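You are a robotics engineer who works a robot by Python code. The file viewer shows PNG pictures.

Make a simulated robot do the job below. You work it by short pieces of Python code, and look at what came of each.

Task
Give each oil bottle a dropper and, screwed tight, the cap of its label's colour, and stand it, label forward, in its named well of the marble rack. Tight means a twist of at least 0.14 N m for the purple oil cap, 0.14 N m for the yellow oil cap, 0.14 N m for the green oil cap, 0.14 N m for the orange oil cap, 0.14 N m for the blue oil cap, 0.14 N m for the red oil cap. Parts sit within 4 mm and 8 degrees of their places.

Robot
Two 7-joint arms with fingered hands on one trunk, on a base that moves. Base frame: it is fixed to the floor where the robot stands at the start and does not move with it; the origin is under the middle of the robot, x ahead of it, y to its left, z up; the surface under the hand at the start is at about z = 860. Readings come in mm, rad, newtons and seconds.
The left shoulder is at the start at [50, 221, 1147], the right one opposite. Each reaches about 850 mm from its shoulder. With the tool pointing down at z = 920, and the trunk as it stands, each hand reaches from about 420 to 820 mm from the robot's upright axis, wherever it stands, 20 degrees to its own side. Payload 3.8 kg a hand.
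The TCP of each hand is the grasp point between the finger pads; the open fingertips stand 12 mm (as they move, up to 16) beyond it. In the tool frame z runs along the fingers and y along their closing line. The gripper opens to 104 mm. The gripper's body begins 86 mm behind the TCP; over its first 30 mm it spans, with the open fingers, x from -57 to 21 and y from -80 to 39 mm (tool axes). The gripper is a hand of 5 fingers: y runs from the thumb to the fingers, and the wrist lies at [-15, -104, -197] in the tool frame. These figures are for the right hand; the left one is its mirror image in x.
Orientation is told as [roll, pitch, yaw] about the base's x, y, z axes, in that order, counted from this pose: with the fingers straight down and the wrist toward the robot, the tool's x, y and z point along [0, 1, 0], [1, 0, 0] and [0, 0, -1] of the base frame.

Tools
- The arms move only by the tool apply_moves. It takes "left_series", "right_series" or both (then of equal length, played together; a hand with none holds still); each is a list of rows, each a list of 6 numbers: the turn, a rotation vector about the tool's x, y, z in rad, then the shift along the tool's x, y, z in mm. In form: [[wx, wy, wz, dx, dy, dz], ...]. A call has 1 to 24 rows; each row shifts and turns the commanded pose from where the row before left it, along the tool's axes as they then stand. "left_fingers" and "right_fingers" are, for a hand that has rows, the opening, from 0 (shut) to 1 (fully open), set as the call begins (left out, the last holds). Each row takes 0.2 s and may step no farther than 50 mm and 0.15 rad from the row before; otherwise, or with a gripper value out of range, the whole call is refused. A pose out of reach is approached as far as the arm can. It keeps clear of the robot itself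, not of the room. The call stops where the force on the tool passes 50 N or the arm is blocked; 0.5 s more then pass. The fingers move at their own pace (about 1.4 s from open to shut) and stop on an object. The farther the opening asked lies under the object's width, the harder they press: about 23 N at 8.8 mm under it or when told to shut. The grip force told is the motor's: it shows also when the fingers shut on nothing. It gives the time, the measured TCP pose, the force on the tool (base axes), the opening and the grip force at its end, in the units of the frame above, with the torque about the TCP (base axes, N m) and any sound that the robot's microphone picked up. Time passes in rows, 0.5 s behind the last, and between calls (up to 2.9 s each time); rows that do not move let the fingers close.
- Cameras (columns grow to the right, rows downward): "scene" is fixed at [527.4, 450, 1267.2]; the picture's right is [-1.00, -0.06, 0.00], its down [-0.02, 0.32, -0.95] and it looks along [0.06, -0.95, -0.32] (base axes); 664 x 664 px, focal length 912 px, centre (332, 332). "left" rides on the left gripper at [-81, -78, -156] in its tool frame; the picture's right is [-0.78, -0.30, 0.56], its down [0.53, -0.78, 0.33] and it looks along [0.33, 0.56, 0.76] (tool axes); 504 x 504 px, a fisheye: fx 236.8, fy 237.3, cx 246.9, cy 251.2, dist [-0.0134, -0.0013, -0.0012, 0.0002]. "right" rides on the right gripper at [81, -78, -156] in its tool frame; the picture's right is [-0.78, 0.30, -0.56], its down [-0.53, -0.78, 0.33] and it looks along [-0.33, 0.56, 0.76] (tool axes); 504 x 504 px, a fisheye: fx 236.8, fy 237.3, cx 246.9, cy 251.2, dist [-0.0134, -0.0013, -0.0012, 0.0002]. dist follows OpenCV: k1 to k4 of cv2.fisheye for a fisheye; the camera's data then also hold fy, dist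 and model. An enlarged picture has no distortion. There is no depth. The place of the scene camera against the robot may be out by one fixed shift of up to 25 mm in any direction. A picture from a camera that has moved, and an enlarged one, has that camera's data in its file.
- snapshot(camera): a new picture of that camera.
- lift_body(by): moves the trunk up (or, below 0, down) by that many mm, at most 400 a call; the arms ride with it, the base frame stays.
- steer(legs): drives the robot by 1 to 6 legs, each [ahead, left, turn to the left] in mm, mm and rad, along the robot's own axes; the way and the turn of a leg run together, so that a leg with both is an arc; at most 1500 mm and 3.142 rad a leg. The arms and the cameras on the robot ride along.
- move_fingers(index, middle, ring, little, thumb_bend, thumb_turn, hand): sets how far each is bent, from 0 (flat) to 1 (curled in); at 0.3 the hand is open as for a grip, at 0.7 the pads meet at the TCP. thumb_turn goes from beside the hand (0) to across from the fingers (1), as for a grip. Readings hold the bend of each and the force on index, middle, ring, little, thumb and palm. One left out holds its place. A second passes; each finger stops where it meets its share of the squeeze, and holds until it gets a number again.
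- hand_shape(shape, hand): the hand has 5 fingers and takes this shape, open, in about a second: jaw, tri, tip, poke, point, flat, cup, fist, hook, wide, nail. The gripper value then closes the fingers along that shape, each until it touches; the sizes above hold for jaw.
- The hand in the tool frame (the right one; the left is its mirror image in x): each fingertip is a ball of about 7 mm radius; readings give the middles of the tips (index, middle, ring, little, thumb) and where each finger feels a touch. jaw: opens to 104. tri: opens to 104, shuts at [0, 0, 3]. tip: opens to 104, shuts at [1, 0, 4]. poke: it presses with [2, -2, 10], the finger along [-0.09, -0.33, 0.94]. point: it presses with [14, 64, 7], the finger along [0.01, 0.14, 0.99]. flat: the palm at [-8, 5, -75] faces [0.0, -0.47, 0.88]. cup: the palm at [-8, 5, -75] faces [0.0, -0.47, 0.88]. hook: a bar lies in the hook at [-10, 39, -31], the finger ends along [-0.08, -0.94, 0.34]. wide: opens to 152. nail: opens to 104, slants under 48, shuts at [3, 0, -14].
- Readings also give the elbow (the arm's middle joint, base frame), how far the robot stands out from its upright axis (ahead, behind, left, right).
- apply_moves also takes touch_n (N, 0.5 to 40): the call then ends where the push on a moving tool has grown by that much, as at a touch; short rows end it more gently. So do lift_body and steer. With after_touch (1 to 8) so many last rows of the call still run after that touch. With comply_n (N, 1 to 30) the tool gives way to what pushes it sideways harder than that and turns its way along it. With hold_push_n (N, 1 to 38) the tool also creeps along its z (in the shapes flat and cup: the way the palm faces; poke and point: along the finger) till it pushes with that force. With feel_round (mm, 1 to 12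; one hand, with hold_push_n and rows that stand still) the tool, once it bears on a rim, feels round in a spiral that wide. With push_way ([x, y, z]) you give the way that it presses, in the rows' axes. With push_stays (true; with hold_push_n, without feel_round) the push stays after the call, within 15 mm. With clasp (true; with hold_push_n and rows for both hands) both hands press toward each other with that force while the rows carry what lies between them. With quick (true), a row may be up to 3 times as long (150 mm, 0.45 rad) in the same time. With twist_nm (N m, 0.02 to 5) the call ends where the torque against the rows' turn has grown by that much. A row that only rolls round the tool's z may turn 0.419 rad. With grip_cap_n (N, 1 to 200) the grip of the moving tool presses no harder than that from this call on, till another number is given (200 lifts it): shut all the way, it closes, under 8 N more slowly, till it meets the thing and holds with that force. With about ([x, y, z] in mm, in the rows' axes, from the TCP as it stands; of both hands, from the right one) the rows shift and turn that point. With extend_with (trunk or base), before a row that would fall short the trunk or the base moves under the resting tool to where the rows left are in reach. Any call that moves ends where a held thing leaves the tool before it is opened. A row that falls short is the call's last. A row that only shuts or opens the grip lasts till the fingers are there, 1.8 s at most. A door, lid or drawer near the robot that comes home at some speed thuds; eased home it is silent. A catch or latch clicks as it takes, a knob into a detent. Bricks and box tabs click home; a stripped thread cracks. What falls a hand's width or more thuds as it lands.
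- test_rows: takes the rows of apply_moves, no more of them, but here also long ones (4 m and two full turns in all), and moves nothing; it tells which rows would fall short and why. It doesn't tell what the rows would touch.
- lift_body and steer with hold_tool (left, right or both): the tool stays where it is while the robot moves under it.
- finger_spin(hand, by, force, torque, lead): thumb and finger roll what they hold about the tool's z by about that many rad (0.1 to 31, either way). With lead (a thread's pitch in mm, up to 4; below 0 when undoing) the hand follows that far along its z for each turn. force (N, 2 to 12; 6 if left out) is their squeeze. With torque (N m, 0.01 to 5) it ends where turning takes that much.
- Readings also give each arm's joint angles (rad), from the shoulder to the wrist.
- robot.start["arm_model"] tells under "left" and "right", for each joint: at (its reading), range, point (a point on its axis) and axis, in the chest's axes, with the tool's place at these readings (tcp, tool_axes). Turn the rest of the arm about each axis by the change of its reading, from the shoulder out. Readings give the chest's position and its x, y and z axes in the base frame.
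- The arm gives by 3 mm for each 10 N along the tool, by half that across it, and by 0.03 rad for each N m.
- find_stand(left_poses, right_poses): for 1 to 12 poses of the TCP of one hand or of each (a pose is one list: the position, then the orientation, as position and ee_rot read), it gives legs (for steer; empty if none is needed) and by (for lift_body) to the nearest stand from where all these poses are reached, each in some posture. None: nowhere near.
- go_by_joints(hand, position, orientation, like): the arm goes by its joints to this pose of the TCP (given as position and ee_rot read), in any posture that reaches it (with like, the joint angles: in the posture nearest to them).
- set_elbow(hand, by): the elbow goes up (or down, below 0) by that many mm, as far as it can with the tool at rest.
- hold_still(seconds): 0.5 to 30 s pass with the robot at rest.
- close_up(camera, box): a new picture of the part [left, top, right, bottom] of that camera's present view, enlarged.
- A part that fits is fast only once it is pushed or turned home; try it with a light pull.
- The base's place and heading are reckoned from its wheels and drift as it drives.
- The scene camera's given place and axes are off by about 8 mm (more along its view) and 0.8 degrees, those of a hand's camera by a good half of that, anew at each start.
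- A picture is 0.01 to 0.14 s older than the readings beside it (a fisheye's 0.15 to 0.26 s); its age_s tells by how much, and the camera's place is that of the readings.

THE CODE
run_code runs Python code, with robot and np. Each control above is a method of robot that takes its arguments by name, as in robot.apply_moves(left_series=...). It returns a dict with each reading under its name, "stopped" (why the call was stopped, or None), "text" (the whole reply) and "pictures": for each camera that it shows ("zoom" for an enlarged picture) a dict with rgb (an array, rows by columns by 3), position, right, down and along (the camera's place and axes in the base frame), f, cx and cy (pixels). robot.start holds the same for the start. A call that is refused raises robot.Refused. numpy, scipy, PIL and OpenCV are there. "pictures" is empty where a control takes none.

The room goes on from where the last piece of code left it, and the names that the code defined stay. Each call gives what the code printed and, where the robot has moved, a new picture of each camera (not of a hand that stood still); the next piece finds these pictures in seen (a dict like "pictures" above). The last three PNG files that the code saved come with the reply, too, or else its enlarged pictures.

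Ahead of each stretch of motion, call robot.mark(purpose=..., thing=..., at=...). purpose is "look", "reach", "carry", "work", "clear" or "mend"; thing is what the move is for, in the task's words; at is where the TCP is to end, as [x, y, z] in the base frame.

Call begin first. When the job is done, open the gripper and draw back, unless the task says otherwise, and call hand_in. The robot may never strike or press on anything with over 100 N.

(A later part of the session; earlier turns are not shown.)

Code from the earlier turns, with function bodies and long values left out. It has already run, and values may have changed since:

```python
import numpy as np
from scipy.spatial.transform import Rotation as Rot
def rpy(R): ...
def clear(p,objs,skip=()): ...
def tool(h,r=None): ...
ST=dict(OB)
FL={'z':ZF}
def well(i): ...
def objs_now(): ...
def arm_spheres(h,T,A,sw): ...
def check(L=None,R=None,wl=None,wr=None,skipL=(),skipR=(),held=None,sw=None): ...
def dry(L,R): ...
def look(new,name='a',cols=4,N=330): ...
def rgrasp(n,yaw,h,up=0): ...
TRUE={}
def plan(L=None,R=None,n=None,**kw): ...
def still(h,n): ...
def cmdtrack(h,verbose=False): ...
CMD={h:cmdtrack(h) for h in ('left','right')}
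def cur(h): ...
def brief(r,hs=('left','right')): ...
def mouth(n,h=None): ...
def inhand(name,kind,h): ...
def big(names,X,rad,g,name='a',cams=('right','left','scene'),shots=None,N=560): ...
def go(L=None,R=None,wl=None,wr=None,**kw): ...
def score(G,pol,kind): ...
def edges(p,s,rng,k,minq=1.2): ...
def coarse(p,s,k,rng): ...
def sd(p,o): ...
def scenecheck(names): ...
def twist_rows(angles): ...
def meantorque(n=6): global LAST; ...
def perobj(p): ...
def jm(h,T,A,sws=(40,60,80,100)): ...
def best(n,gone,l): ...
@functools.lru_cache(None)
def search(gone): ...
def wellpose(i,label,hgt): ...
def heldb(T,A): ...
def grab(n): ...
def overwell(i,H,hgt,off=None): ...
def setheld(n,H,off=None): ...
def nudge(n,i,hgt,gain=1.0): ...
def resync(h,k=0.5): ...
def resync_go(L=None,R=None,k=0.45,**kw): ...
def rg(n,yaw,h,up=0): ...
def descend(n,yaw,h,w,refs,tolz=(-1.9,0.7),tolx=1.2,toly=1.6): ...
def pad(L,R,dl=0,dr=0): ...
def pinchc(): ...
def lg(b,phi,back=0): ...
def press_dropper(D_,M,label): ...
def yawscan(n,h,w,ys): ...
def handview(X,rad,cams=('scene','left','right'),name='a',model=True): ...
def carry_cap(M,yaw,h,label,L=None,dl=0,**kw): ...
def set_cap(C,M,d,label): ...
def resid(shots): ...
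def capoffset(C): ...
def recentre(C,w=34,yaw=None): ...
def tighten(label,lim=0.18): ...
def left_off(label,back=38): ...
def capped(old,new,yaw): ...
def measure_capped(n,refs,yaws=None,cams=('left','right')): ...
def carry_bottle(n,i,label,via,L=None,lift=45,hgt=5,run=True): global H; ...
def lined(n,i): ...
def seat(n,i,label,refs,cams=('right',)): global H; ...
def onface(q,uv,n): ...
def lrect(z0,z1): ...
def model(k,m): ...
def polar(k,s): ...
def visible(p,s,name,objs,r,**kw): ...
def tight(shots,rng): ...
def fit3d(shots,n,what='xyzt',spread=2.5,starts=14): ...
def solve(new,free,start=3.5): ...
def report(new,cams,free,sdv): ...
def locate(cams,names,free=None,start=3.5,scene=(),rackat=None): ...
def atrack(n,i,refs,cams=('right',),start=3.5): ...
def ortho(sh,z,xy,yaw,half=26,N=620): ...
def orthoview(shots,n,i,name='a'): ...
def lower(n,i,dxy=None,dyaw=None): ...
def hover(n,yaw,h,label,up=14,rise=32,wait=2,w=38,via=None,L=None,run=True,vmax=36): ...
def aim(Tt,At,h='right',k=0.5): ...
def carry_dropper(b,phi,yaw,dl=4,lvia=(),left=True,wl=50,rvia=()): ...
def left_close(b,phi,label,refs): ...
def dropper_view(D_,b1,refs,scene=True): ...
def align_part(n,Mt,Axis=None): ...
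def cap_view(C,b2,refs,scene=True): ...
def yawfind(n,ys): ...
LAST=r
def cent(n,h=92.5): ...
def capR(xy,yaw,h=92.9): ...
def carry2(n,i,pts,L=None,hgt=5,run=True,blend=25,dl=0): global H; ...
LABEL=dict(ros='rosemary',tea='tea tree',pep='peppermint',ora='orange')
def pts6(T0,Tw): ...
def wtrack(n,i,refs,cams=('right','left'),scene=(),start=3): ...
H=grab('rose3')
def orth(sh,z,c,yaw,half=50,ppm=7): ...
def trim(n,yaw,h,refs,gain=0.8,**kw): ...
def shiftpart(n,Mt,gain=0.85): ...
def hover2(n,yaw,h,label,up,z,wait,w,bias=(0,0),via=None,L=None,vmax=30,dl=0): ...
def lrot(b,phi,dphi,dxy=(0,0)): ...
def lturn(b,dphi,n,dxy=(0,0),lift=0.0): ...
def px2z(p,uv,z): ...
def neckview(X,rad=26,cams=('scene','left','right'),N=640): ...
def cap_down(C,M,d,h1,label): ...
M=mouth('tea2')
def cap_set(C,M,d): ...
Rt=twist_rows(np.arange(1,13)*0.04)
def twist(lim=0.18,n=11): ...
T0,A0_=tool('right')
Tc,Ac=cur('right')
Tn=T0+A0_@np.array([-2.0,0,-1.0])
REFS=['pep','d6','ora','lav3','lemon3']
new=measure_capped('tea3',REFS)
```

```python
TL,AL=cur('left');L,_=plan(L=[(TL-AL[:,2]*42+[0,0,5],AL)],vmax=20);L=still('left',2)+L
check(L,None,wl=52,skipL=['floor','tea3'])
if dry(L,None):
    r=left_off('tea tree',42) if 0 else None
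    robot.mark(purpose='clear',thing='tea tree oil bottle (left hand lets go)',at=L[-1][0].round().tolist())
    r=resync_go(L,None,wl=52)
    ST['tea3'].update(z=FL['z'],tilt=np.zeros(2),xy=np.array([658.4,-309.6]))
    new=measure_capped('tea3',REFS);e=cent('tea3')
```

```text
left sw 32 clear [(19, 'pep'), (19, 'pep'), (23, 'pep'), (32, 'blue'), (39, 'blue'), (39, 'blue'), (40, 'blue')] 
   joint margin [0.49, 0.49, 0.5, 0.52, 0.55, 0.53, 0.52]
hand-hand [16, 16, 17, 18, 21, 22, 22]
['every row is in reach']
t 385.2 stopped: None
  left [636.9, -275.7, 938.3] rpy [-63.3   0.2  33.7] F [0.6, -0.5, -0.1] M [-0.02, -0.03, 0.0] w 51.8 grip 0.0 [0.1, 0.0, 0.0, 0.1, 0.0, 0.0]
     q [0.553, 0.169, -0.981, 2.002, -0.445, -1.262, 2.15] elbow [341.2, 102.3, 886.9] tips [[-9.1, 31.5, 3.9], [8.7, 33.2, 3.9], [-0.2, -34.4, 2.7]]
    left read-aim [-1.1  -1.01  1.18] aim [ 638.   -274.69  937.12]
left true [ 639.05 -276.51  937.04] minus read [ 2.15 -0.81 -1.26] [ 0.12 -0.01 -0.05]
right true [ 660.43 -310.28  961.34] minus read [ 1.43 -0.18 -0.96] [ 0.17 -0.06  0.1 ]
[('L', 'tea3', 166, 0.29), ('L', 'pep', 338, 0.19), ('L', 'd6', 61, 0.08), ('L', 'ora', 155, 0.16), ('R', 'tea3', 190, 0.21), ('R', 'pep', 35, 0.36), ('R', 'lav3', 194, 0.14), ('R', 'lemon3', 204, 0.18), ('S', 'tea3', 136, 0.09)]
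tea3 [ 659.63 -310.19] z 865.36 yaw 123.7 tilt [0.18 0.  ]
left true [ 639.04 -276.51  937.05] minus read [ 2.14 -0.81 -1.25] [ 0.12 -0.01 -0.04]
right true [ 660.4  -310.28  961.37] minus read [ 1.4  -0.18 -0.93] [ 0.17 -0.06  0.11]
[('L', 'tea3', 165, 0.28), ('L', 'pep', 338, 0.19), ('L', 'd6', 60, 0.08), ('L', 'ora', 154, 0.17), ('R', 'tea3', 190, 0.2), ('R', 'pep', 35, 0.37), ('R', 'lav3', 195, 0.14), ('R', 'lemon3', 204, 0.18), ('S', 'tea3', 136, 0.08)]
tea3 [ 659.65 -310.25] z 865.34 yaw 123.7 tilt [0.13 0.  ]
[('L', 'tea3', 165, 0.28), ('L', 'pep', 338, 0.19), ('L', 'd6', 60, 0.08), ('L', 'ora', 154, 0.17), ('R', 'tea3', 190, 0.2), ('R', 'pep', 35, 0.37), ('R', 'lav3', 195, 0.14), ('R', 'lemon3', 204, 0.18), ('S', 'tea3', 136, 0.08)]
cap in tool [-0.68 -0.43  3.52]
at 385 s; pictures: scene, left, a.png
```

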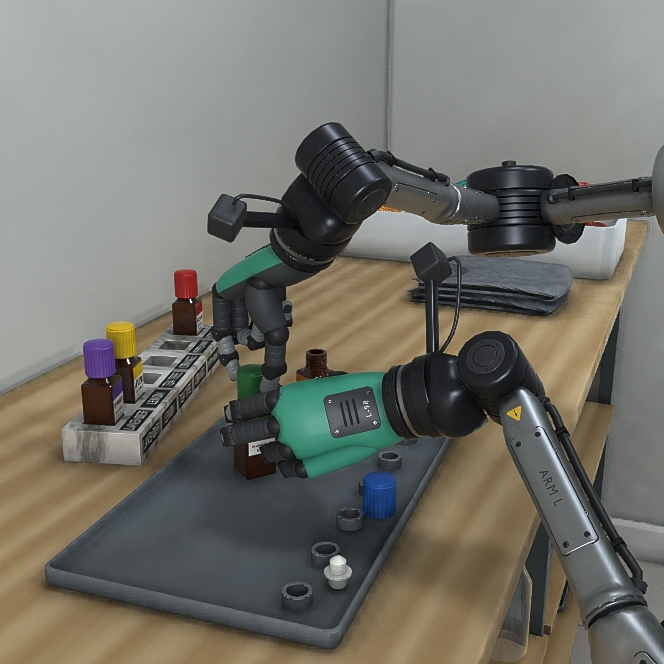

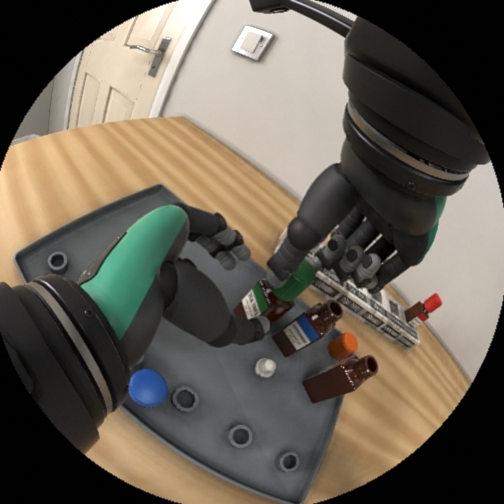

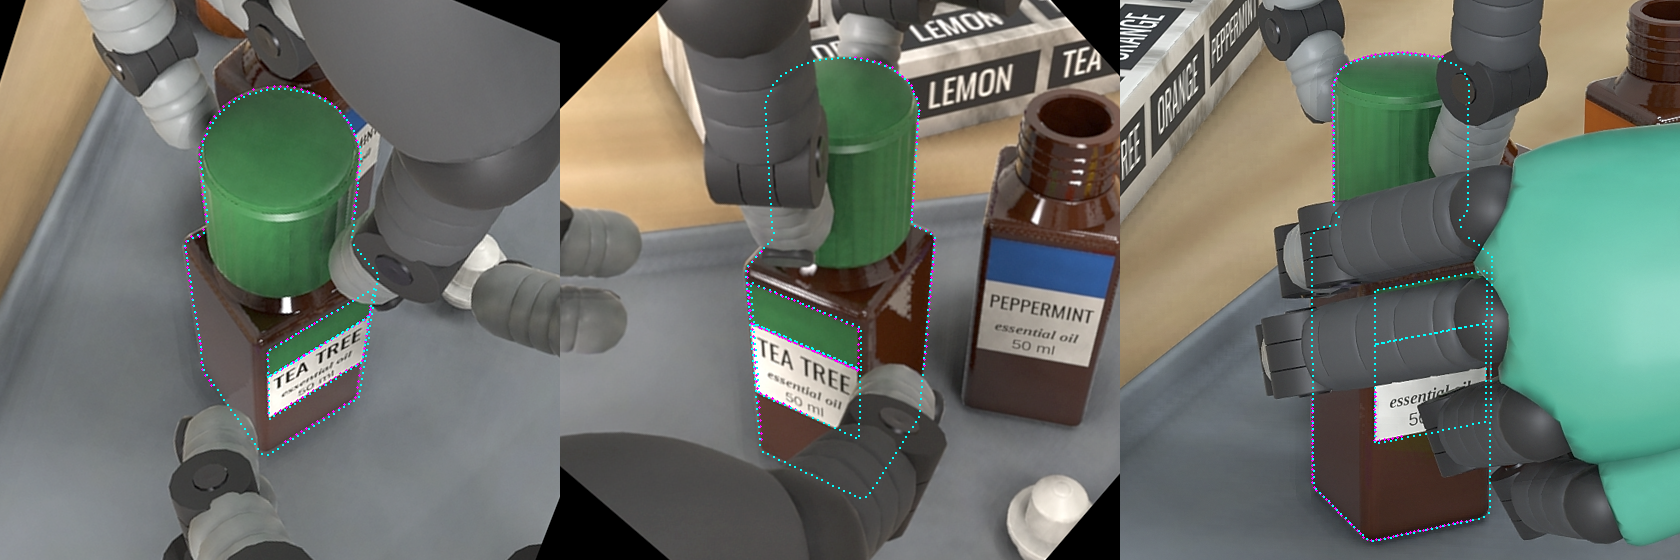

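```python
robot.mark(purpose='reach',thing='tea tree oil bottle by its cap',at=cur('right')[0].round().tolist())
r=go(None,still('right',3),wr=0,grip_cap_n=18);new=measure_capped('tea3',REFS);e=cent('tea3')
def pts3(T0,Tw): return [T0+[0,0,46],np.r_[728,-335,T0[2]+50],np.r_[748,Tw[1]+8,T0[2]+52],Tw+[0,0,18]]
TL,AL=cur('left');Lw=lg('pep',-129.4,190)
def slerpA(A0,A1,s): return Rot.from_rotvec(s*Rot.from_matrix(A1@A0.T).as_rotvec()).as_matrix()@A0
L,_=plan(L=[(np.array([640,-235,975.]),slerpA(AL,Lw[1],0.15)),(np.array([705,-205,995.]),slerpA(AL,Lw[1],0.6)),Lw],blend=25,vmax=20)
carry2('tea3',3,pts3,L=L,hgt=6,run=False)
```

```text
t 386.7 stopped: None
  right [659.0, -310.0, 962.2] rpy [  0.3  -0.3 -44.2] F [-0.2, -0.3, -0.6] M [-0.01, 0.02, 0.01] w 24.5 grip 18.1 [16.0, 0.0, 0.0, 0.0, 16.0, 0.0]
     q [1.408, 0.611, -1.19, 1.868, 0.709, -1.957, 1.653] elbow [402.6, -520.1, 1080.5] tips [[1.2, 19.2, 2.4], [0.5, -18.4, 1.7]]
  > left_mean force: [-0.11, -0.04, -0.14]
  > right_mean force: [0.15, -0.11, 0.19]
  > right_touch: [[0.8, 14.5, 3.4], -, -, -, [-0.1, -13.0, 2.6]]
    right read-aim [-0.91 -0.66 -0.39] aim [ 659.91 -309.34  962.59]
left true [ 638.44 -276.05  938.2 ] minus read [ 1.44 -0.25  0.1 ] [ 0.08 -0.03 -0.05]
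right true [ 660.5  -310.18  961.07] minus read [ 1.5  -0.18 -1.13] [ 0.22 -0.13  0.07]
[('L', 'tea3', 175, 0.28), ('L', 'pep', 331, 0.2), ('L', 'd6', 59, 0.09), ('L', 'ora', 152, 0.17), ('R', 'tea3', 193, 0.19), ('R', 'pep', 15, 0.29), ('R', 'd6', 13, 0.08), ('R', 'lav3', 194, 0.17), ('R', 'lemon3', 205, 0.19), ('S', 'tea3', 131, 0.08)]
tea3 [ 659.91 -310.29] z 865.64 yaw 124.8 tilt [0.4  0.36]
left true [ 638.43 -276.04  938.21] minus read [ 1.43 -0.24  0.11] [ 0.08 -0.03 -0.05]
right true [ 660.51 -310.19  961.07] minus read [ 1.51 -0.19 -1.13] [ 0.23 -0.13  0.06]
[('L', 'tea3', 173, 0.29), ('L', 'pep', 331, 0.2), ('L', 'd6', 59, 0.09), ('L', 'ora', 152, 0.17), ('R', 'tea3', 192, 0.19), ('R', 'pep', 15, 0.27), ('R', 'd6', 13, 0.08), ('R', 'lav3', 194, 0.17), ('R', 'lemon3', 205, 0.19), ('S', 'tea3', 132, 0.08)]
tea3 [ 659.91 -310.32] z 865.61 yaw 124.8 tilt [0.39 0.36]
[('L', 'tea3', 173, 0.29), ('L', 'pep', 331, 0.2), ('L', 'd6', 59, 0.09), ('L', 'ora', 152, 0.17), ('R', 'tea3', 192, 0.19), ('R', 'pep', 15, 0.27), ('R', 'd6', 13, 0.08), ('R', 'lav3', 194, 0.17), ('R', 'lemon3', 205, 0.19), ('S', 'tea3', 132, 0.08)]
cap in tool [-0.59  0.5   2.96]
to [ 806.85 -475.82  995.21] [ 0.56 -0.75  6.03] 14
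left sw 32 clear [(27, 'tea3'), (35, 'tea3'), (45, 'tea3'), (55, 'tea3'), (60, 'tea3'), (67, 'tea3'), (76, 'tea3'), (87, 'tea3'), (91, 'tea3'), (93, 'tea3'), (98, 'tea3'), (98, 'lav3'), (94, 'lav3'), (93, 'lav3')] 
   joint margin [0.49, 0.45, 0.39, 0.36, 0.41, 0.49, 0.6, 0.74, 0.73, 0.68, 0.61, 0.54, 0.5, 0.48]
right sw 74 clear [(33, 'pep'), (48, 'pep'), (67, 'pep'), (71, 'pep'), (59, 'lav3'), (51, 'lemon3'), (47, 'lemon3'), (52, 'lemon3'), (48, 'lemon3'), (45, 'lemon3'), (40, 'lemon3'), (39, 'lemon3'), (39, 'lemon3'), (39, 'lemon3')] 
   joint margin [0.03, 0.01, 0.1, 0.24, 0.38, 0.5, 0.62, 0.73, 0.82, 0.87, 0.89, 0.89, 0.89, 0.89]
hand-hand [27, 41, 65, 84, 115, 151, 183, 207, 214, 208, 197, 192, 190, 190]
bottle [(15, 'pep'), (15, 'pep'), (21, 'pep'), (32, 'pep'), (37, 'pep'), (35, 'rack'), (31, 'rack'), (27, 'rack'), (22, 'lemon3'), (19, 'rack'), (9, 'rack'), (6, 'rack'), (6, 'rack'), (6, 'rack')]
['every row is in reach']
at 387 s; pictures: scene, right, a.png
```

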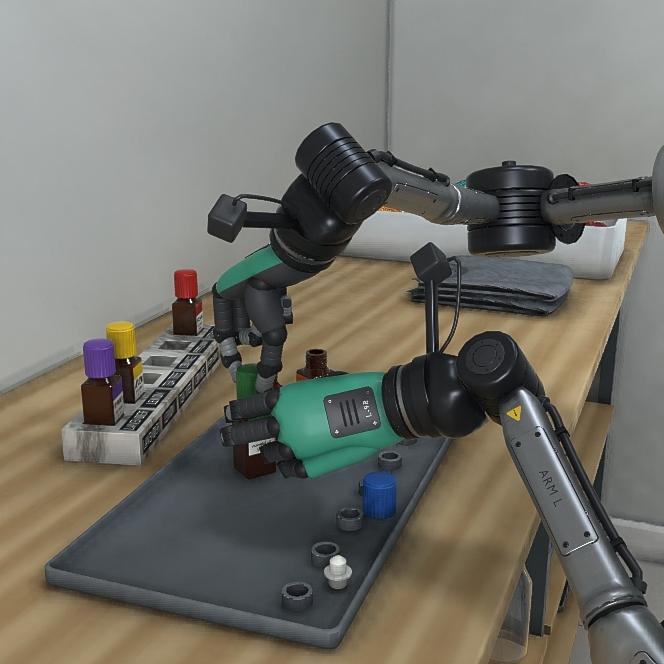

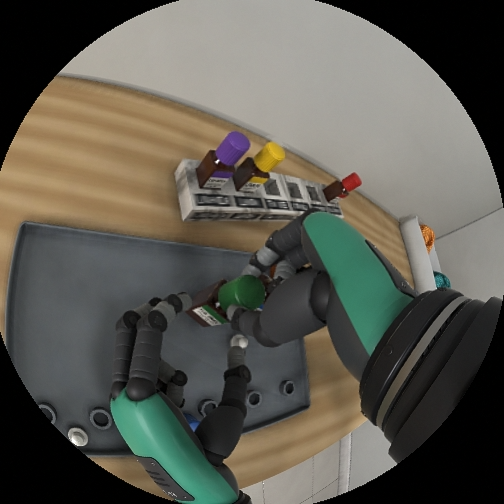

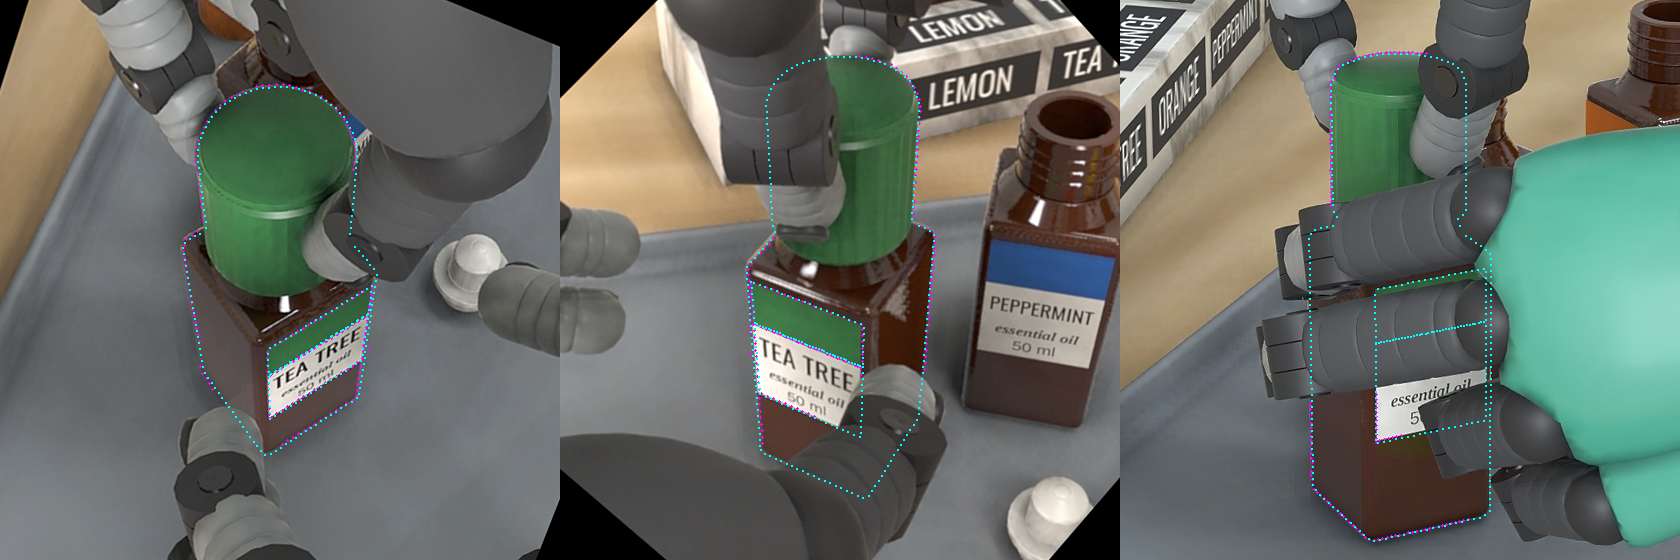

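```python
def overtable(s):
    # signed clearance of spheres from the table top's slab, edge through (452,-76) and (357,-377)
    n=np.array([0.954,-0.301]);u=(s[:,:2]-[452,-76])@n;dz=s[:,2]-860
    return np.where(u>0,dz,np.where(dz>0,np.hypot(u,dz),-u))-s[:,3]
for sw in (15,32,50,70):
    print(sw,[round(float(overtable(np.array(arm_spheres('left',T,A,sw))).min())) for T,A in L[::2]+[L[-1],lg('pep',-129.4)]])
print(np.array(arm_spheres('left',*L[-1],32)).round()[[0,-1]],len(arm_spheres('left',*L[-1],32)))
```

```text
Traceback (most recent call last):
  File "code148", line 6, in <module>
    print(sw,[round(float(overtable(np.array(arm_spheres('left',T,A,sw))).min())) for T,A in L[::2]+[L[-1],lg('pep',-129.4)]])
                                    ~~~~~~~~^^^^^^^^^^^^^^^^^^^^^^^^^^^^
ValueError: setting an array element with a sequence. The requested array has an inhomogeneous shape after 1 dimensions. The detected shape was (2,) + inhomogeneous part.
at 387 s; pictures: none, as the robot has not moved
```

```python
a=arm_spheres('left',*L[-1],32);print([np.shape(x) for x in a])
sp=lambda h,T,A,sw:[x for x in arm_spheres(h,T,A,sw) if np.ndim(x)==2][0]
for sw in (15,32,50,70):
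    print(sw,[round(float(overtable(sp('left',T,A,sw)).min())) for T,A in L[::2]+[L[-1],lg('pep',-129.4)]])
print(sp('left',*L[-1],32).round())
```

```text
[(9, 4), (7,)]
15 [79, 92, 87, 71, 57, 72, 121, 129, 48]
32 [77, 89, 91, 83, 73, 88, 129, 137, 57]
50 [77, 93, 106, 106, 102, 114, 145, 150, 76]
70 [93, 112, 138, 147, 147, 152, 163, 163, 77]
[[ 484.   72. 1054.   58.]
 [ 524.   60. 1057.   50.]
 [ 563.   48. 1059.   42.]
 [ 602.   36. 1062.   38.]
 [ 641.   24. 1064.   36.]
 [ 681.   12. 1067.   36.]
 [ 720.   -0. 1070.   38.]
 [ 759.  -12. 1072.   45.]
 [ 799.  -24. 1075.   52.]]
at 387 s; pictures: none, as the robot has not moved
```

```python
def carry3(n,i,pts,fr,L=None,hgt=6,run=True,blend=22,dl=0,vmax=32):
    global H
    H=grab(n);Tw,Aw=overwell(i,H,hgt);T0,A0_=cur('right')
    P=[np.array(p,float) for p in pts(T0,Tw)]+[Tw]
    way=[(p,slerpA(A0_,Aw,k)) for p,k in zip(P,list(fr)+[1])]
    _,R=plan(R=way,blend=blend,vmax=vmax)
    if L: L,R=pad(L,R,dl=dl)
    O={k:v for k,v in objs_now().items() if k!=n};print('to',Tw,np.degrees(rpy(Aw)),len(R))
    check(L,R,skipR=[n,'floor'],skipL=['floor']);print('bottle',[(round(c[0]),c[1]) for c in [clear(heldb(*p),O,['floor']) for p in R]])
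    if dry(L,R) and run:
        robot.mark(purpose='carry',thing=f'{LABEL[n[:3]]} oil bottle to its well',at=Tw.round().tolist())
        resync_go(L,R,k=0.7);setheld(n,H);return True
def pts3(T0,Tw): return [T0+[6,3,44],np.r_[728,-335,T0[2]+50],np.r_[748,Tw[1]+4,T0[2]+52],Tw+[0,0,18]]
if carry3('tea3',3,pts3,(0.18,0.5,0.9,1),L=L):
    RR=['rack','lemon3','lav3','orange']
    new=locate(['right'],RR,start=4.5,rackat=3);setheld('tea3',H,TRUE['right'][0]-tool('right')[0]);print('rigid',ST['tea3']['xy']-well(3),ST['tea3']['z']-893.25)
    new=atrack('tea3',3,RR,start=2.5);orthoview(new,'tea3',3,'b')
```

```text
to [ 806.85 -475.82  995.21] [ 0.56 -0.75  6.03] 14
left sw 32 clear [(27, 'tea3'), (35, 'tea3'), (45, 'tea3'), (55, 'tea3'), (60, 'tea3'), (67, 'tea3'), (76, 'tea3'), (87, 'tea3'), (91, 'tea3'), (93, 'tea3'), (98, 'tea3'), (98, 'lav3'), (94, 'lav3'), (93, 'lav3')] 
   joint margin [0.49, 0.45, 0.39, 0.36, 0.41, 0.49, 0.6, 0.74, 0.73, 0.68, 0.61, 0.54, 0.5, 0.48]
right sw 74 clear [(34, 'pep'), (49, 'pep'), (67, 'pep'), (69, 'pep'), (59, 'lav3'), (57, 'lemon3'), (48, 'lemon3'), (48, 'lemon3'), (54, 'lemon3'), (48, 'lemon3'), (45, 'lemon3'), (40, 'lemon3'), (39, 'lemon3'), (39, 'lemon3')] 
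   joint margin [0.06, 0.08, 0.18, 0.32, 0.46, 0.55, 0.64, 0.72, 0.79, 0.84, 0.87, 0.89, 0.89, 0.89]
hand-hand [27, 40, 62, 81, 107, 139, 173, 200, 218, 214, 203, 194, 190, 190]
bottle [(16, 'pep'), (18, 'pep'), (23, 'pep'), (31, 'pep'), (36, 'pep'), (37, 'rack'), (34, 'rack'), (30, 'rack'), (26, 'rack'), (23, 'lemon3'), (18, 'rack'), (9, 'rack'), (6, 'rack'), (6, 'rack')]
['every row is in reach']
t 390.1 stopped: None
  left [764.4, -234.8, 997.3] rpy [-62.9   0.1 -39.8] F [-0.8, 0.5, -0.1] M [0.0, 0.01, 0.01] w 51.8 grip 0.1 [0.0, 0.1, 0.1, 0.0, 0.0, 0.1]
     q [1.368, 0.127, -0.794, 0.611, 1.923, -1.236, -0.061] elbow [486.8, 79.6, 1068.0] tips [[-9.6, 33.3, 3.5], [8.7, 33.2, 3.9], [-0.2, -34.4, 2.7]]
  right [805.7, -476.7, 991.1] rpy [ 0.4 -0.6  5.4] F [0.2, 0.1, -0.7] M [0.01, 0.0, -0.01] w 24.1 grip 17.6 [15.6, 0.0, 0.0, 0.0, 15.6, 0.0]
     q [1.501, 0.738, -1.054, 1.133, 1.182, -1.182, 0.14] elbow [380.6, -548.9, 1111.3] tips [[0.5, 19.2, 2.7], [-0.4, -17.9, 2.7]]
  > right_touch: [[-0.1, 14.0, 2.8], -, -, -, [0.4, -12.7, 3.3]]
    left read-aim [ 1.15 -3.33 -1.39] aim [ 763.25 -231.47  998.69]
    right read-aim [-1.15 -0.88 -4.11] aim [ 806.85 -475.82  995.21]
right true [ 806.52 -477.51  990.52] minus read [ 0.82 -0.81 -0.58] [-0.08  0.24 -0.06]
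[('R', 'rack', 244, 0.28), ('R', 'lemon3', 167, 0.27), ('R', 'lav3', 152, 0.42), ('R', 'orange', 77, 0.08)]
rigid [-1.8  -1.99] 1.8105812010937825
right true [ 806.64 -477.48  990.46] minus read [ 0.94 -0.78 -0.64] [-0.1   0.31 -0.07]
[('R', 'tea3', 163, 0.1), ('R', 'rack', 242, 0.3), ('R', 'rack', 243, 0.3), ('R', 'lemon3', 171, 0.28), ('R', 'lav3', 152, 0.43), ('R', 'orange', 77, 0.1), ('S', 'tea3', 249, 0.25)]
tea3 [ 807.12 -477.03] z 895.81 yaw 173.5 tilt [0.12 0.87]
== tea3 off well [-1.53 -0.7 ] foot over top 2.56 yaw err -1.52 tilt [0.12 0.87]
at 390 s; pictures: scene, right, left, a.png, b.png
```

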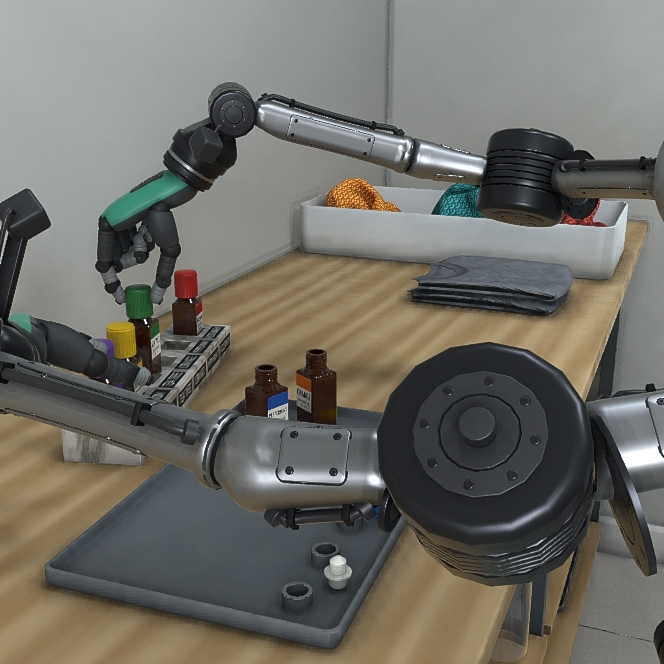

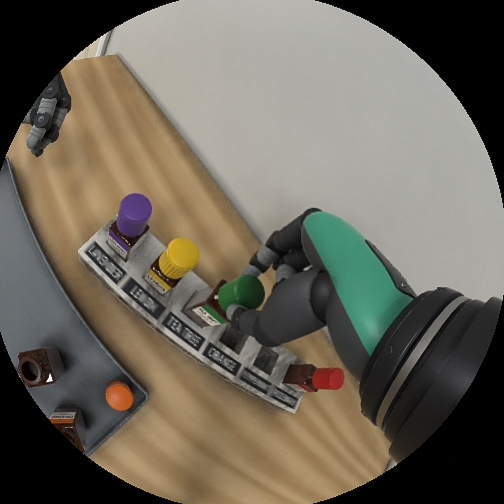

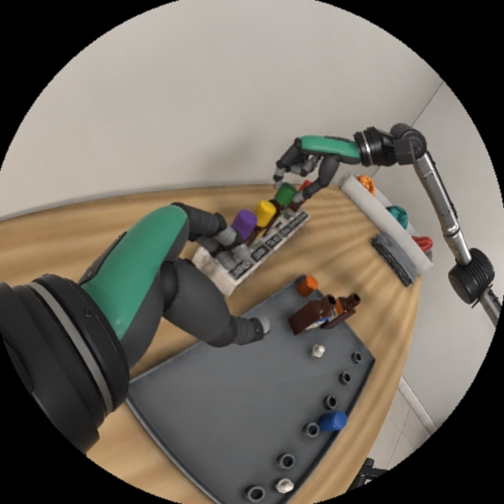

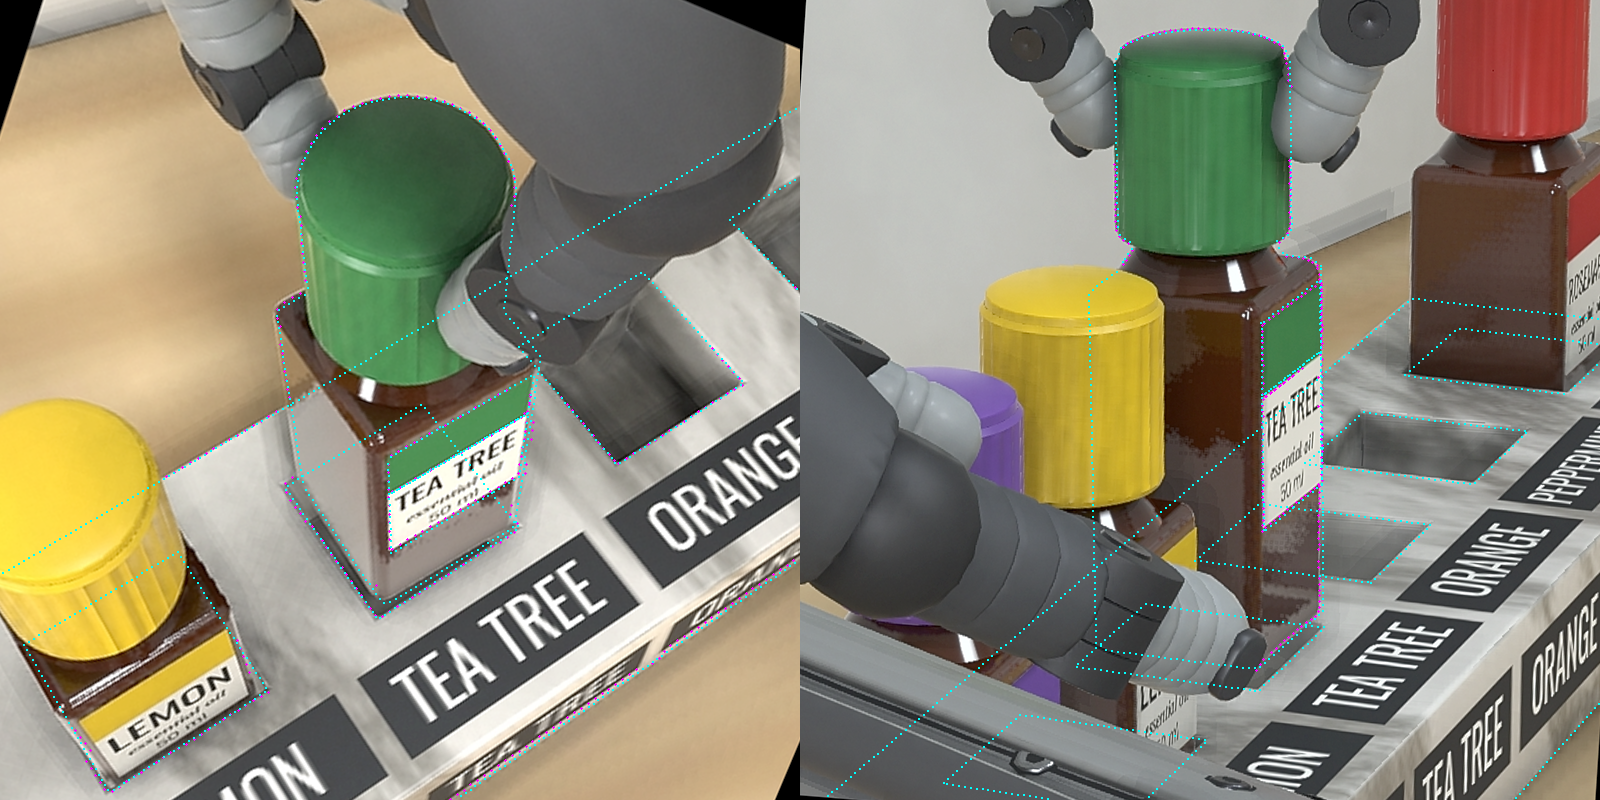

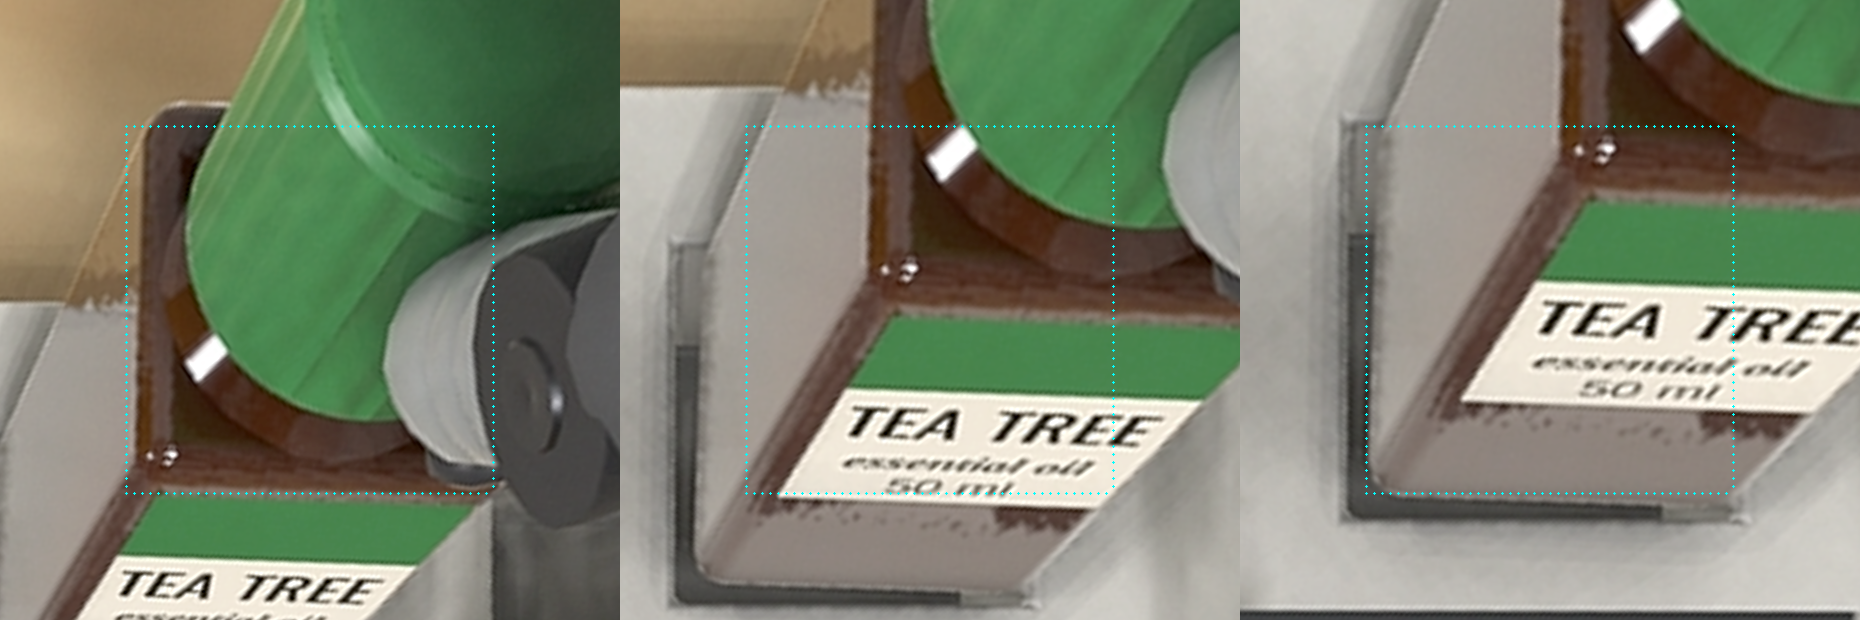

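```python
H=grab('tea3');off=TRUE['right'][0]-tool('right')[0]
robot.mark(purpose='carry',thing='tea tree oil bottle into its well',at=(cur('right')[0]-[0,0,26]).round().tolist())
d=lower('tea3',3,np.array([0.6,0.1]),1.3);setheld('tea3',H,off)
new=atrack('tea3',3,RR,start=2.5)
```

```text
t 393.2 stopped: stopped in row 12 (right hand): the force on the tool changed by as much as was asked; the commanded pose now lies on the row's line, as far along as the tool got
  right [806.3, -477.5, 966.4] rpy [ 0.4 -0.6  6.9] F [-0.1, 0.1, 1.2] M [-0.03, 0.03, 0.02] w 24.1 grip 18.3 [15.7, 0.0, 0.1, 0.0, 15.8, 0.1]
     q [1.452, 0.738, -1.049, 1.129, 1.185, -1.138, 0.106] elbow [379.8, -549.2, 1101.7] tips [[0.5, 19.2, 2.7], [-0.4, -17.9, 2.7]]
  > right_touch: [[-0.1, 15.5, 3.5], -, -, -, [-0.3, -13.6, 3.5]]
  > stopped in row 12 (right hand): the force on the tool changed by as much as was asked; the commanded pose now lies on the row's line, as far along as the tool got
    right read-aim [-0.35 -1.16 -0.38] aim [ 806.65 -476.34  966.78]
depth in well 22.144415902870172
right true [ 807.21 -476.87  966.28] minus read [ 0.91  0.63 -0.12] [-0.06  0.24  0.  ]
[('R', 'tea3', 157, 0.09), ('R', 'rack', 214, 0.21), ('R', 'rack', 214, 0.2), ('R', 'lemon3', 184, 0.27), ('R', 'lav3', 154, 0.32), ('R', 'orange', 83, 0.08), ('S', 'tea3', 203, 0.21)]
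tea3 [ 807.   -477.05] z 870.53 yaw 174.5 tilt [-0.17  1.21]
== tea3 off well [-1.65 -0.73] foot over top -22.72 yaw err -0.49 tilt [-0.17  1.21]
at 393 s; pictures: scene, right, a.png
```

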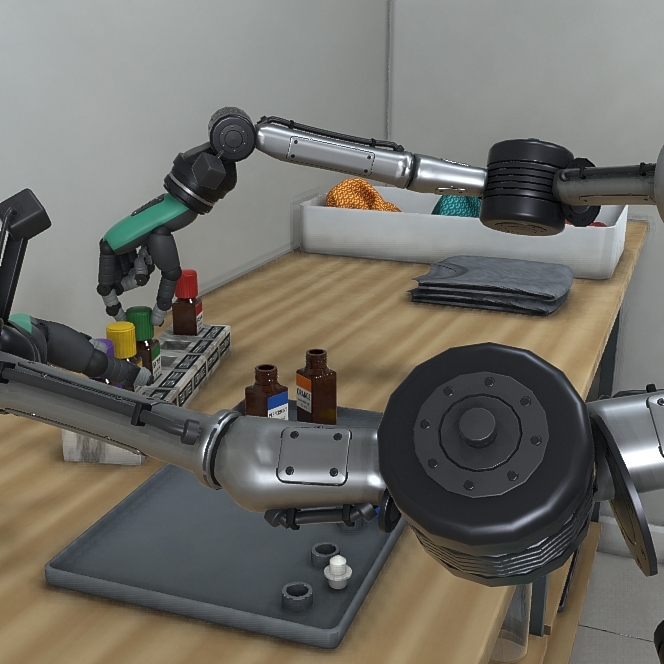

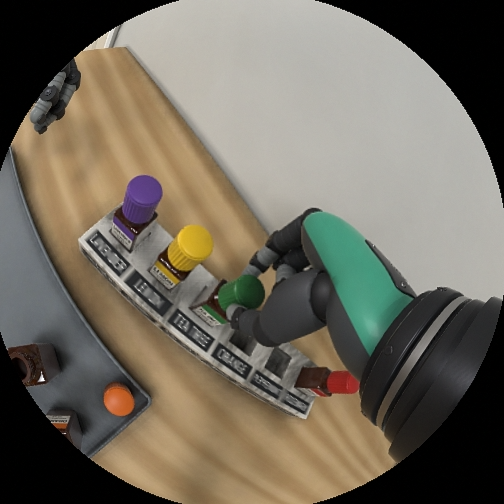

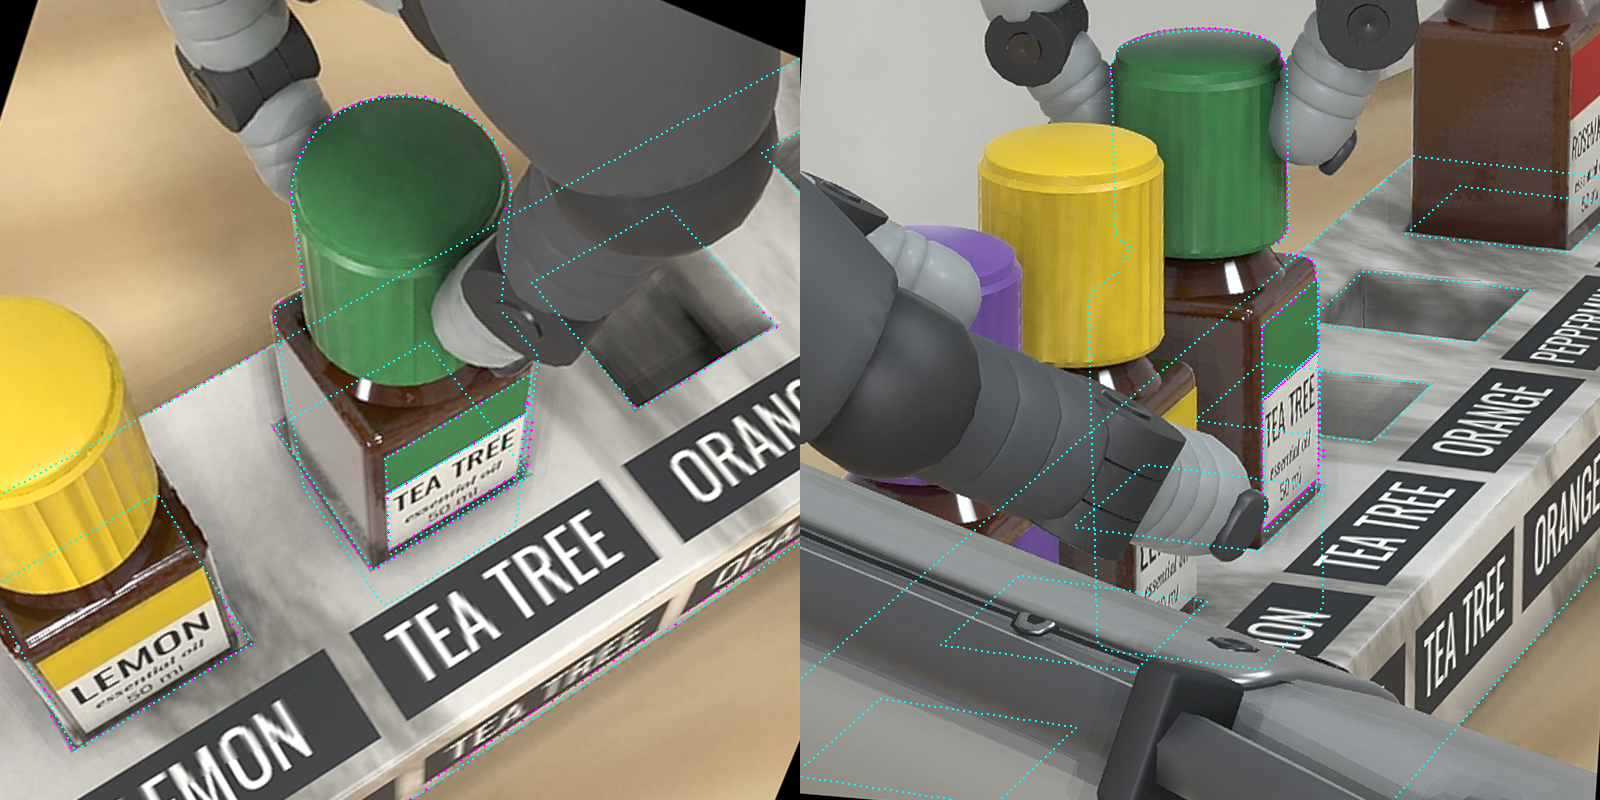

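```python
ST['tea3'].update(xy=well(3)+[-0.6,-0.3],z=870.2,tilt=np.zeros(2),yaw=174.5)
yawscan('d4',19,30,range(-20,81,10));yawscan('blue',21,41,range(-30,91,10))
for y in (0,15,30,45):
    print('d4',y);check(still('left',2),[rg('d4',y,19,14),rg('d4',y,19)],wr=38,skipR=['floor','d4'],skipL=['floor'])
Lp=lg('pep',-129.4)
for y in (-20,0,20,40):
    print('blue',y);check([Lp]*2,[rg('blue',y,21,90),rg('blue',y,21)],wl=30,wr=41,skipR=['floor','blue'],skipL=['floor','pep'])
```

```text
d4 [(-20, 59, 'blue', 11, 135, 0.33), (-10, 64, 'blue', 8, 133, 0.44), (0, 66, 'blue', 6, 132, 0.45), (10, 67, 'blue', 4, 130, 0.43), (20, 70, 'blue', 3, 125, 0.41), (30, 74, 'blue', 3, 122, 0.42), (40, 70, 'blue', 3, 121, 0.44), (50, 66, 'blue', 4, 121, 0.48), (60, 63, 'blue', 6, 123, 0.53), (70, 61, 'blue', 9, 125, 0.59), (80, 61, 'blue', 9, 117, 0.66)]
blue [(-30, 72, 'd6', 12, 150, 0.25), (-20, 73, 'd6', 14, 148, 0.2), (-10, 71, 'd6', 11, 147, 0.17), (0, 68, 'd6', 7, 147, 0.14), (10, 67, 'd6', 5, 145, 0.14), (20, 67, 'd6', 5, 144, 0.15), (30, 70, 'd6', 5, 142, 0.17), (40, 75, 'd6', 5, 140, 0.21), (50, 71, 'd4', 5, 136, 0.26), (60, 68, 'd4', 5, 133, 0.32), (70, 67, 'd4', 8, 131, 0.39), (80, 67, 'd4', 7, 131, 0.46), (90, 69, 'd4', 5, 133, 0.53)]
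d4 0
left sw 46 clear [(90, 'lav3'), (90, 'lav3')] 
   joint margin [0.53, 0.53]
right sw 66 clear [(18, 'r1'), (5, 'r1')] 
   joint margin [0.24, 0.26]
hand-hand [59, 61]
d4 15
left sw 46 clear [(90, 'lav3'), (90, 'lav3')] 
   joint margin [0.53, 0.53]
right sw 66 clear [(17, 'r1'), (3, 'r1')] 
   joint margin [0.41, 0.41]
hand-hand [89, 91]
d4 30
left sw 46 clear [(90, 'lav3'), (90, 'lav3')] 
   joint margin [0.53, 0.53]
right sw 66 clear [(17, 'r1'), (3, 'r1')] 
   joint margin [0.41, 0.42]
hand-hand [111, 118]
d4 45
left sw 46 clear [(90, 'lav3'), (90, 'lav3')] 
   joint margin [0.53, 0.53]
right sw 66 clear [(17, 'r1'), (4, 'r1')] 
   joint margin [0.45, 0.45]
hand-hand [108, 115]
blue -20
left sw 46 clear [(26, 'd6'), (26, 'd6')] 
   joint margin [0.48, 0.48]
right sw 66 clear [(97, 'r3'), (15, 'r3')] 
   joint margin [-0.11, 0.08]
hand-hand [53, 63]
blue 0
left sw 46 clear [(26, 'd6'), (26, 'd6')] 
   joint margin [0.48, 0.48]
right sw 66 clear [(95, 'r3'), (8, 'r3')] 
   joint margin [0.12, 0.14]
hand-hand [52, 61]
blue 20
left sw 46 clear [(26, 'd6'), (26, 'd6')] 
   joint margin [0.48, 0.48]
right sw 66 clear [(95, 'r3'), (5, 'r3')] 
   joint margin [0.13, 0.14]
hand-hand [52, 63]
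blue 40
left sw 46 clear [(26, 'd6'), (26, 'd6')] 
   joint margin [0.48, 0.48]
right sw 66 clear [(95, 'r3'), (5, 'r3')] 
   joint margin [0.19, 0.21]
hand-hand [48, 59]
at 393 s; pictures: none, as the robot has not moved
```

```python
T0,A0_=cur('right');Tt,At=rg('d4',10,19,up=16)
_,R=plan(R=[(T0+[0,0,36],A0_),(np.r_[640,-290,T0[2]+34],At),(np.r_[Tt[:2],955],At),(Tt,At)],blend=24,vmax=36);R=still('right',2)+R
print(len(R));check(still('left',len(R)),R,wr=38,skipR=['floor'],skipL=['floor'])
if dry(None,R):
    robot.mark(purpose='reach',thing='dropper for the peppermint oil bottle',at=rgrasp('d4',10,19)[0].round().tolist());resync_go(None,R,wr=38,k=0.6)
    REFS=['r1','r2','r3','blue']
    new=locate(['right'],['d4']+REFS);look(new);print('err',TRUE['right'][0]-rgrasp('d4',10,19,16)[0])
```

```text
19
left sw 46 clear [(90, 'lav3'), (90, 'lav3'), (90, 'lav3'), (90, 'lav3'), (90, 'lav3'), (90, 'lav3'), (90, 'lav3'), (90, 'lav3'), (90, 'lav3'), (90, 'lav3'), (90, 'lav3'), (90, 'lav3'), (90, 'lav3'), (90, 'lav3'), (90, 'lav3'), (90, 'lav3'), (90, 'lav3'), (90, 'lav3'), (90, 'lav3')] 
   joint margin [0.53, 0.53, 0.53, 0.53, 0.53, 0.53, 0.53, 0.53, 0.53, 0.53, 0.53, 0.53, 0.53, 0.53, 0.53, 0.53, 0.53, 0.53, 0.53]
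right sw 66 clear [(3, 'tea3'), (3, 'tea3'), (3, 'tea3'), (15, 'tea3'), (20, 'lemon3'), (24, 'lemon3'), (48, 'lemon3'), (44, 'pep'), (43, 'pep'), (58, 'pep'), (82, 'pep'), (92, 'pep'), (81, 'blue'), (78, 'blue'), (69, 'd4'), (48, 'd4'), (26, 'd4'), (16, 'd4'), (14, 'd4')] 
   joint margin [0.87, 0.87, 0.85, 0.81, 0.76, 0.72, 0.67, 0.62, 0.57, 0.51, 0.45, 0.41, 0.36, 0.32, 0.28, 0.27, 0.32, 0.34, 0.35]
hand-hand [172, 172, 179, 190, 165, 137, 111, 91, 80, 83, 72, 65, 72, 91, 104, 84, 79, 79, 79]
['every row is in reach']
t 398.2 stopped: None
  right [568.9, -125.3, 904.0] rpy [0.1 0.  9.9] F [0.1, 0.2, 0.3] M [-0.01, 0.01, 0.0] w 39.4 grip 0.1 [0.1, 0.0, 0.1, 0.1, 0.1, 0.0]
     q [1.323, 0.468, -1.37, 2.105, 0.658, -1.571, 1.26] elbow [412.7, -479.5, 1048.2] tips [[0.3, 26.3, 4.7], [-0.1, -27.1, 2.8]]
    right read-aim [-0.28 -0.13 -0.17] aim [ 569.18 -125.17  904.17]
right true [ 570.62 -126.72  905.41] minus read [ 1.72 -1.42  1.41] [-0.07 -0.14 -0.  ]
[('R', 'd4', 73, 0.07), ('R', 'r1', 46, 0.28), ('R', 'r2', 23, 0.35), ('R', 'r3', 34, 0.37), ('R', 'blue', 105, 0.09)]
err [ 0.24 -1.55  1.74]
at 398 s; pictures: scene, right, a.png
```

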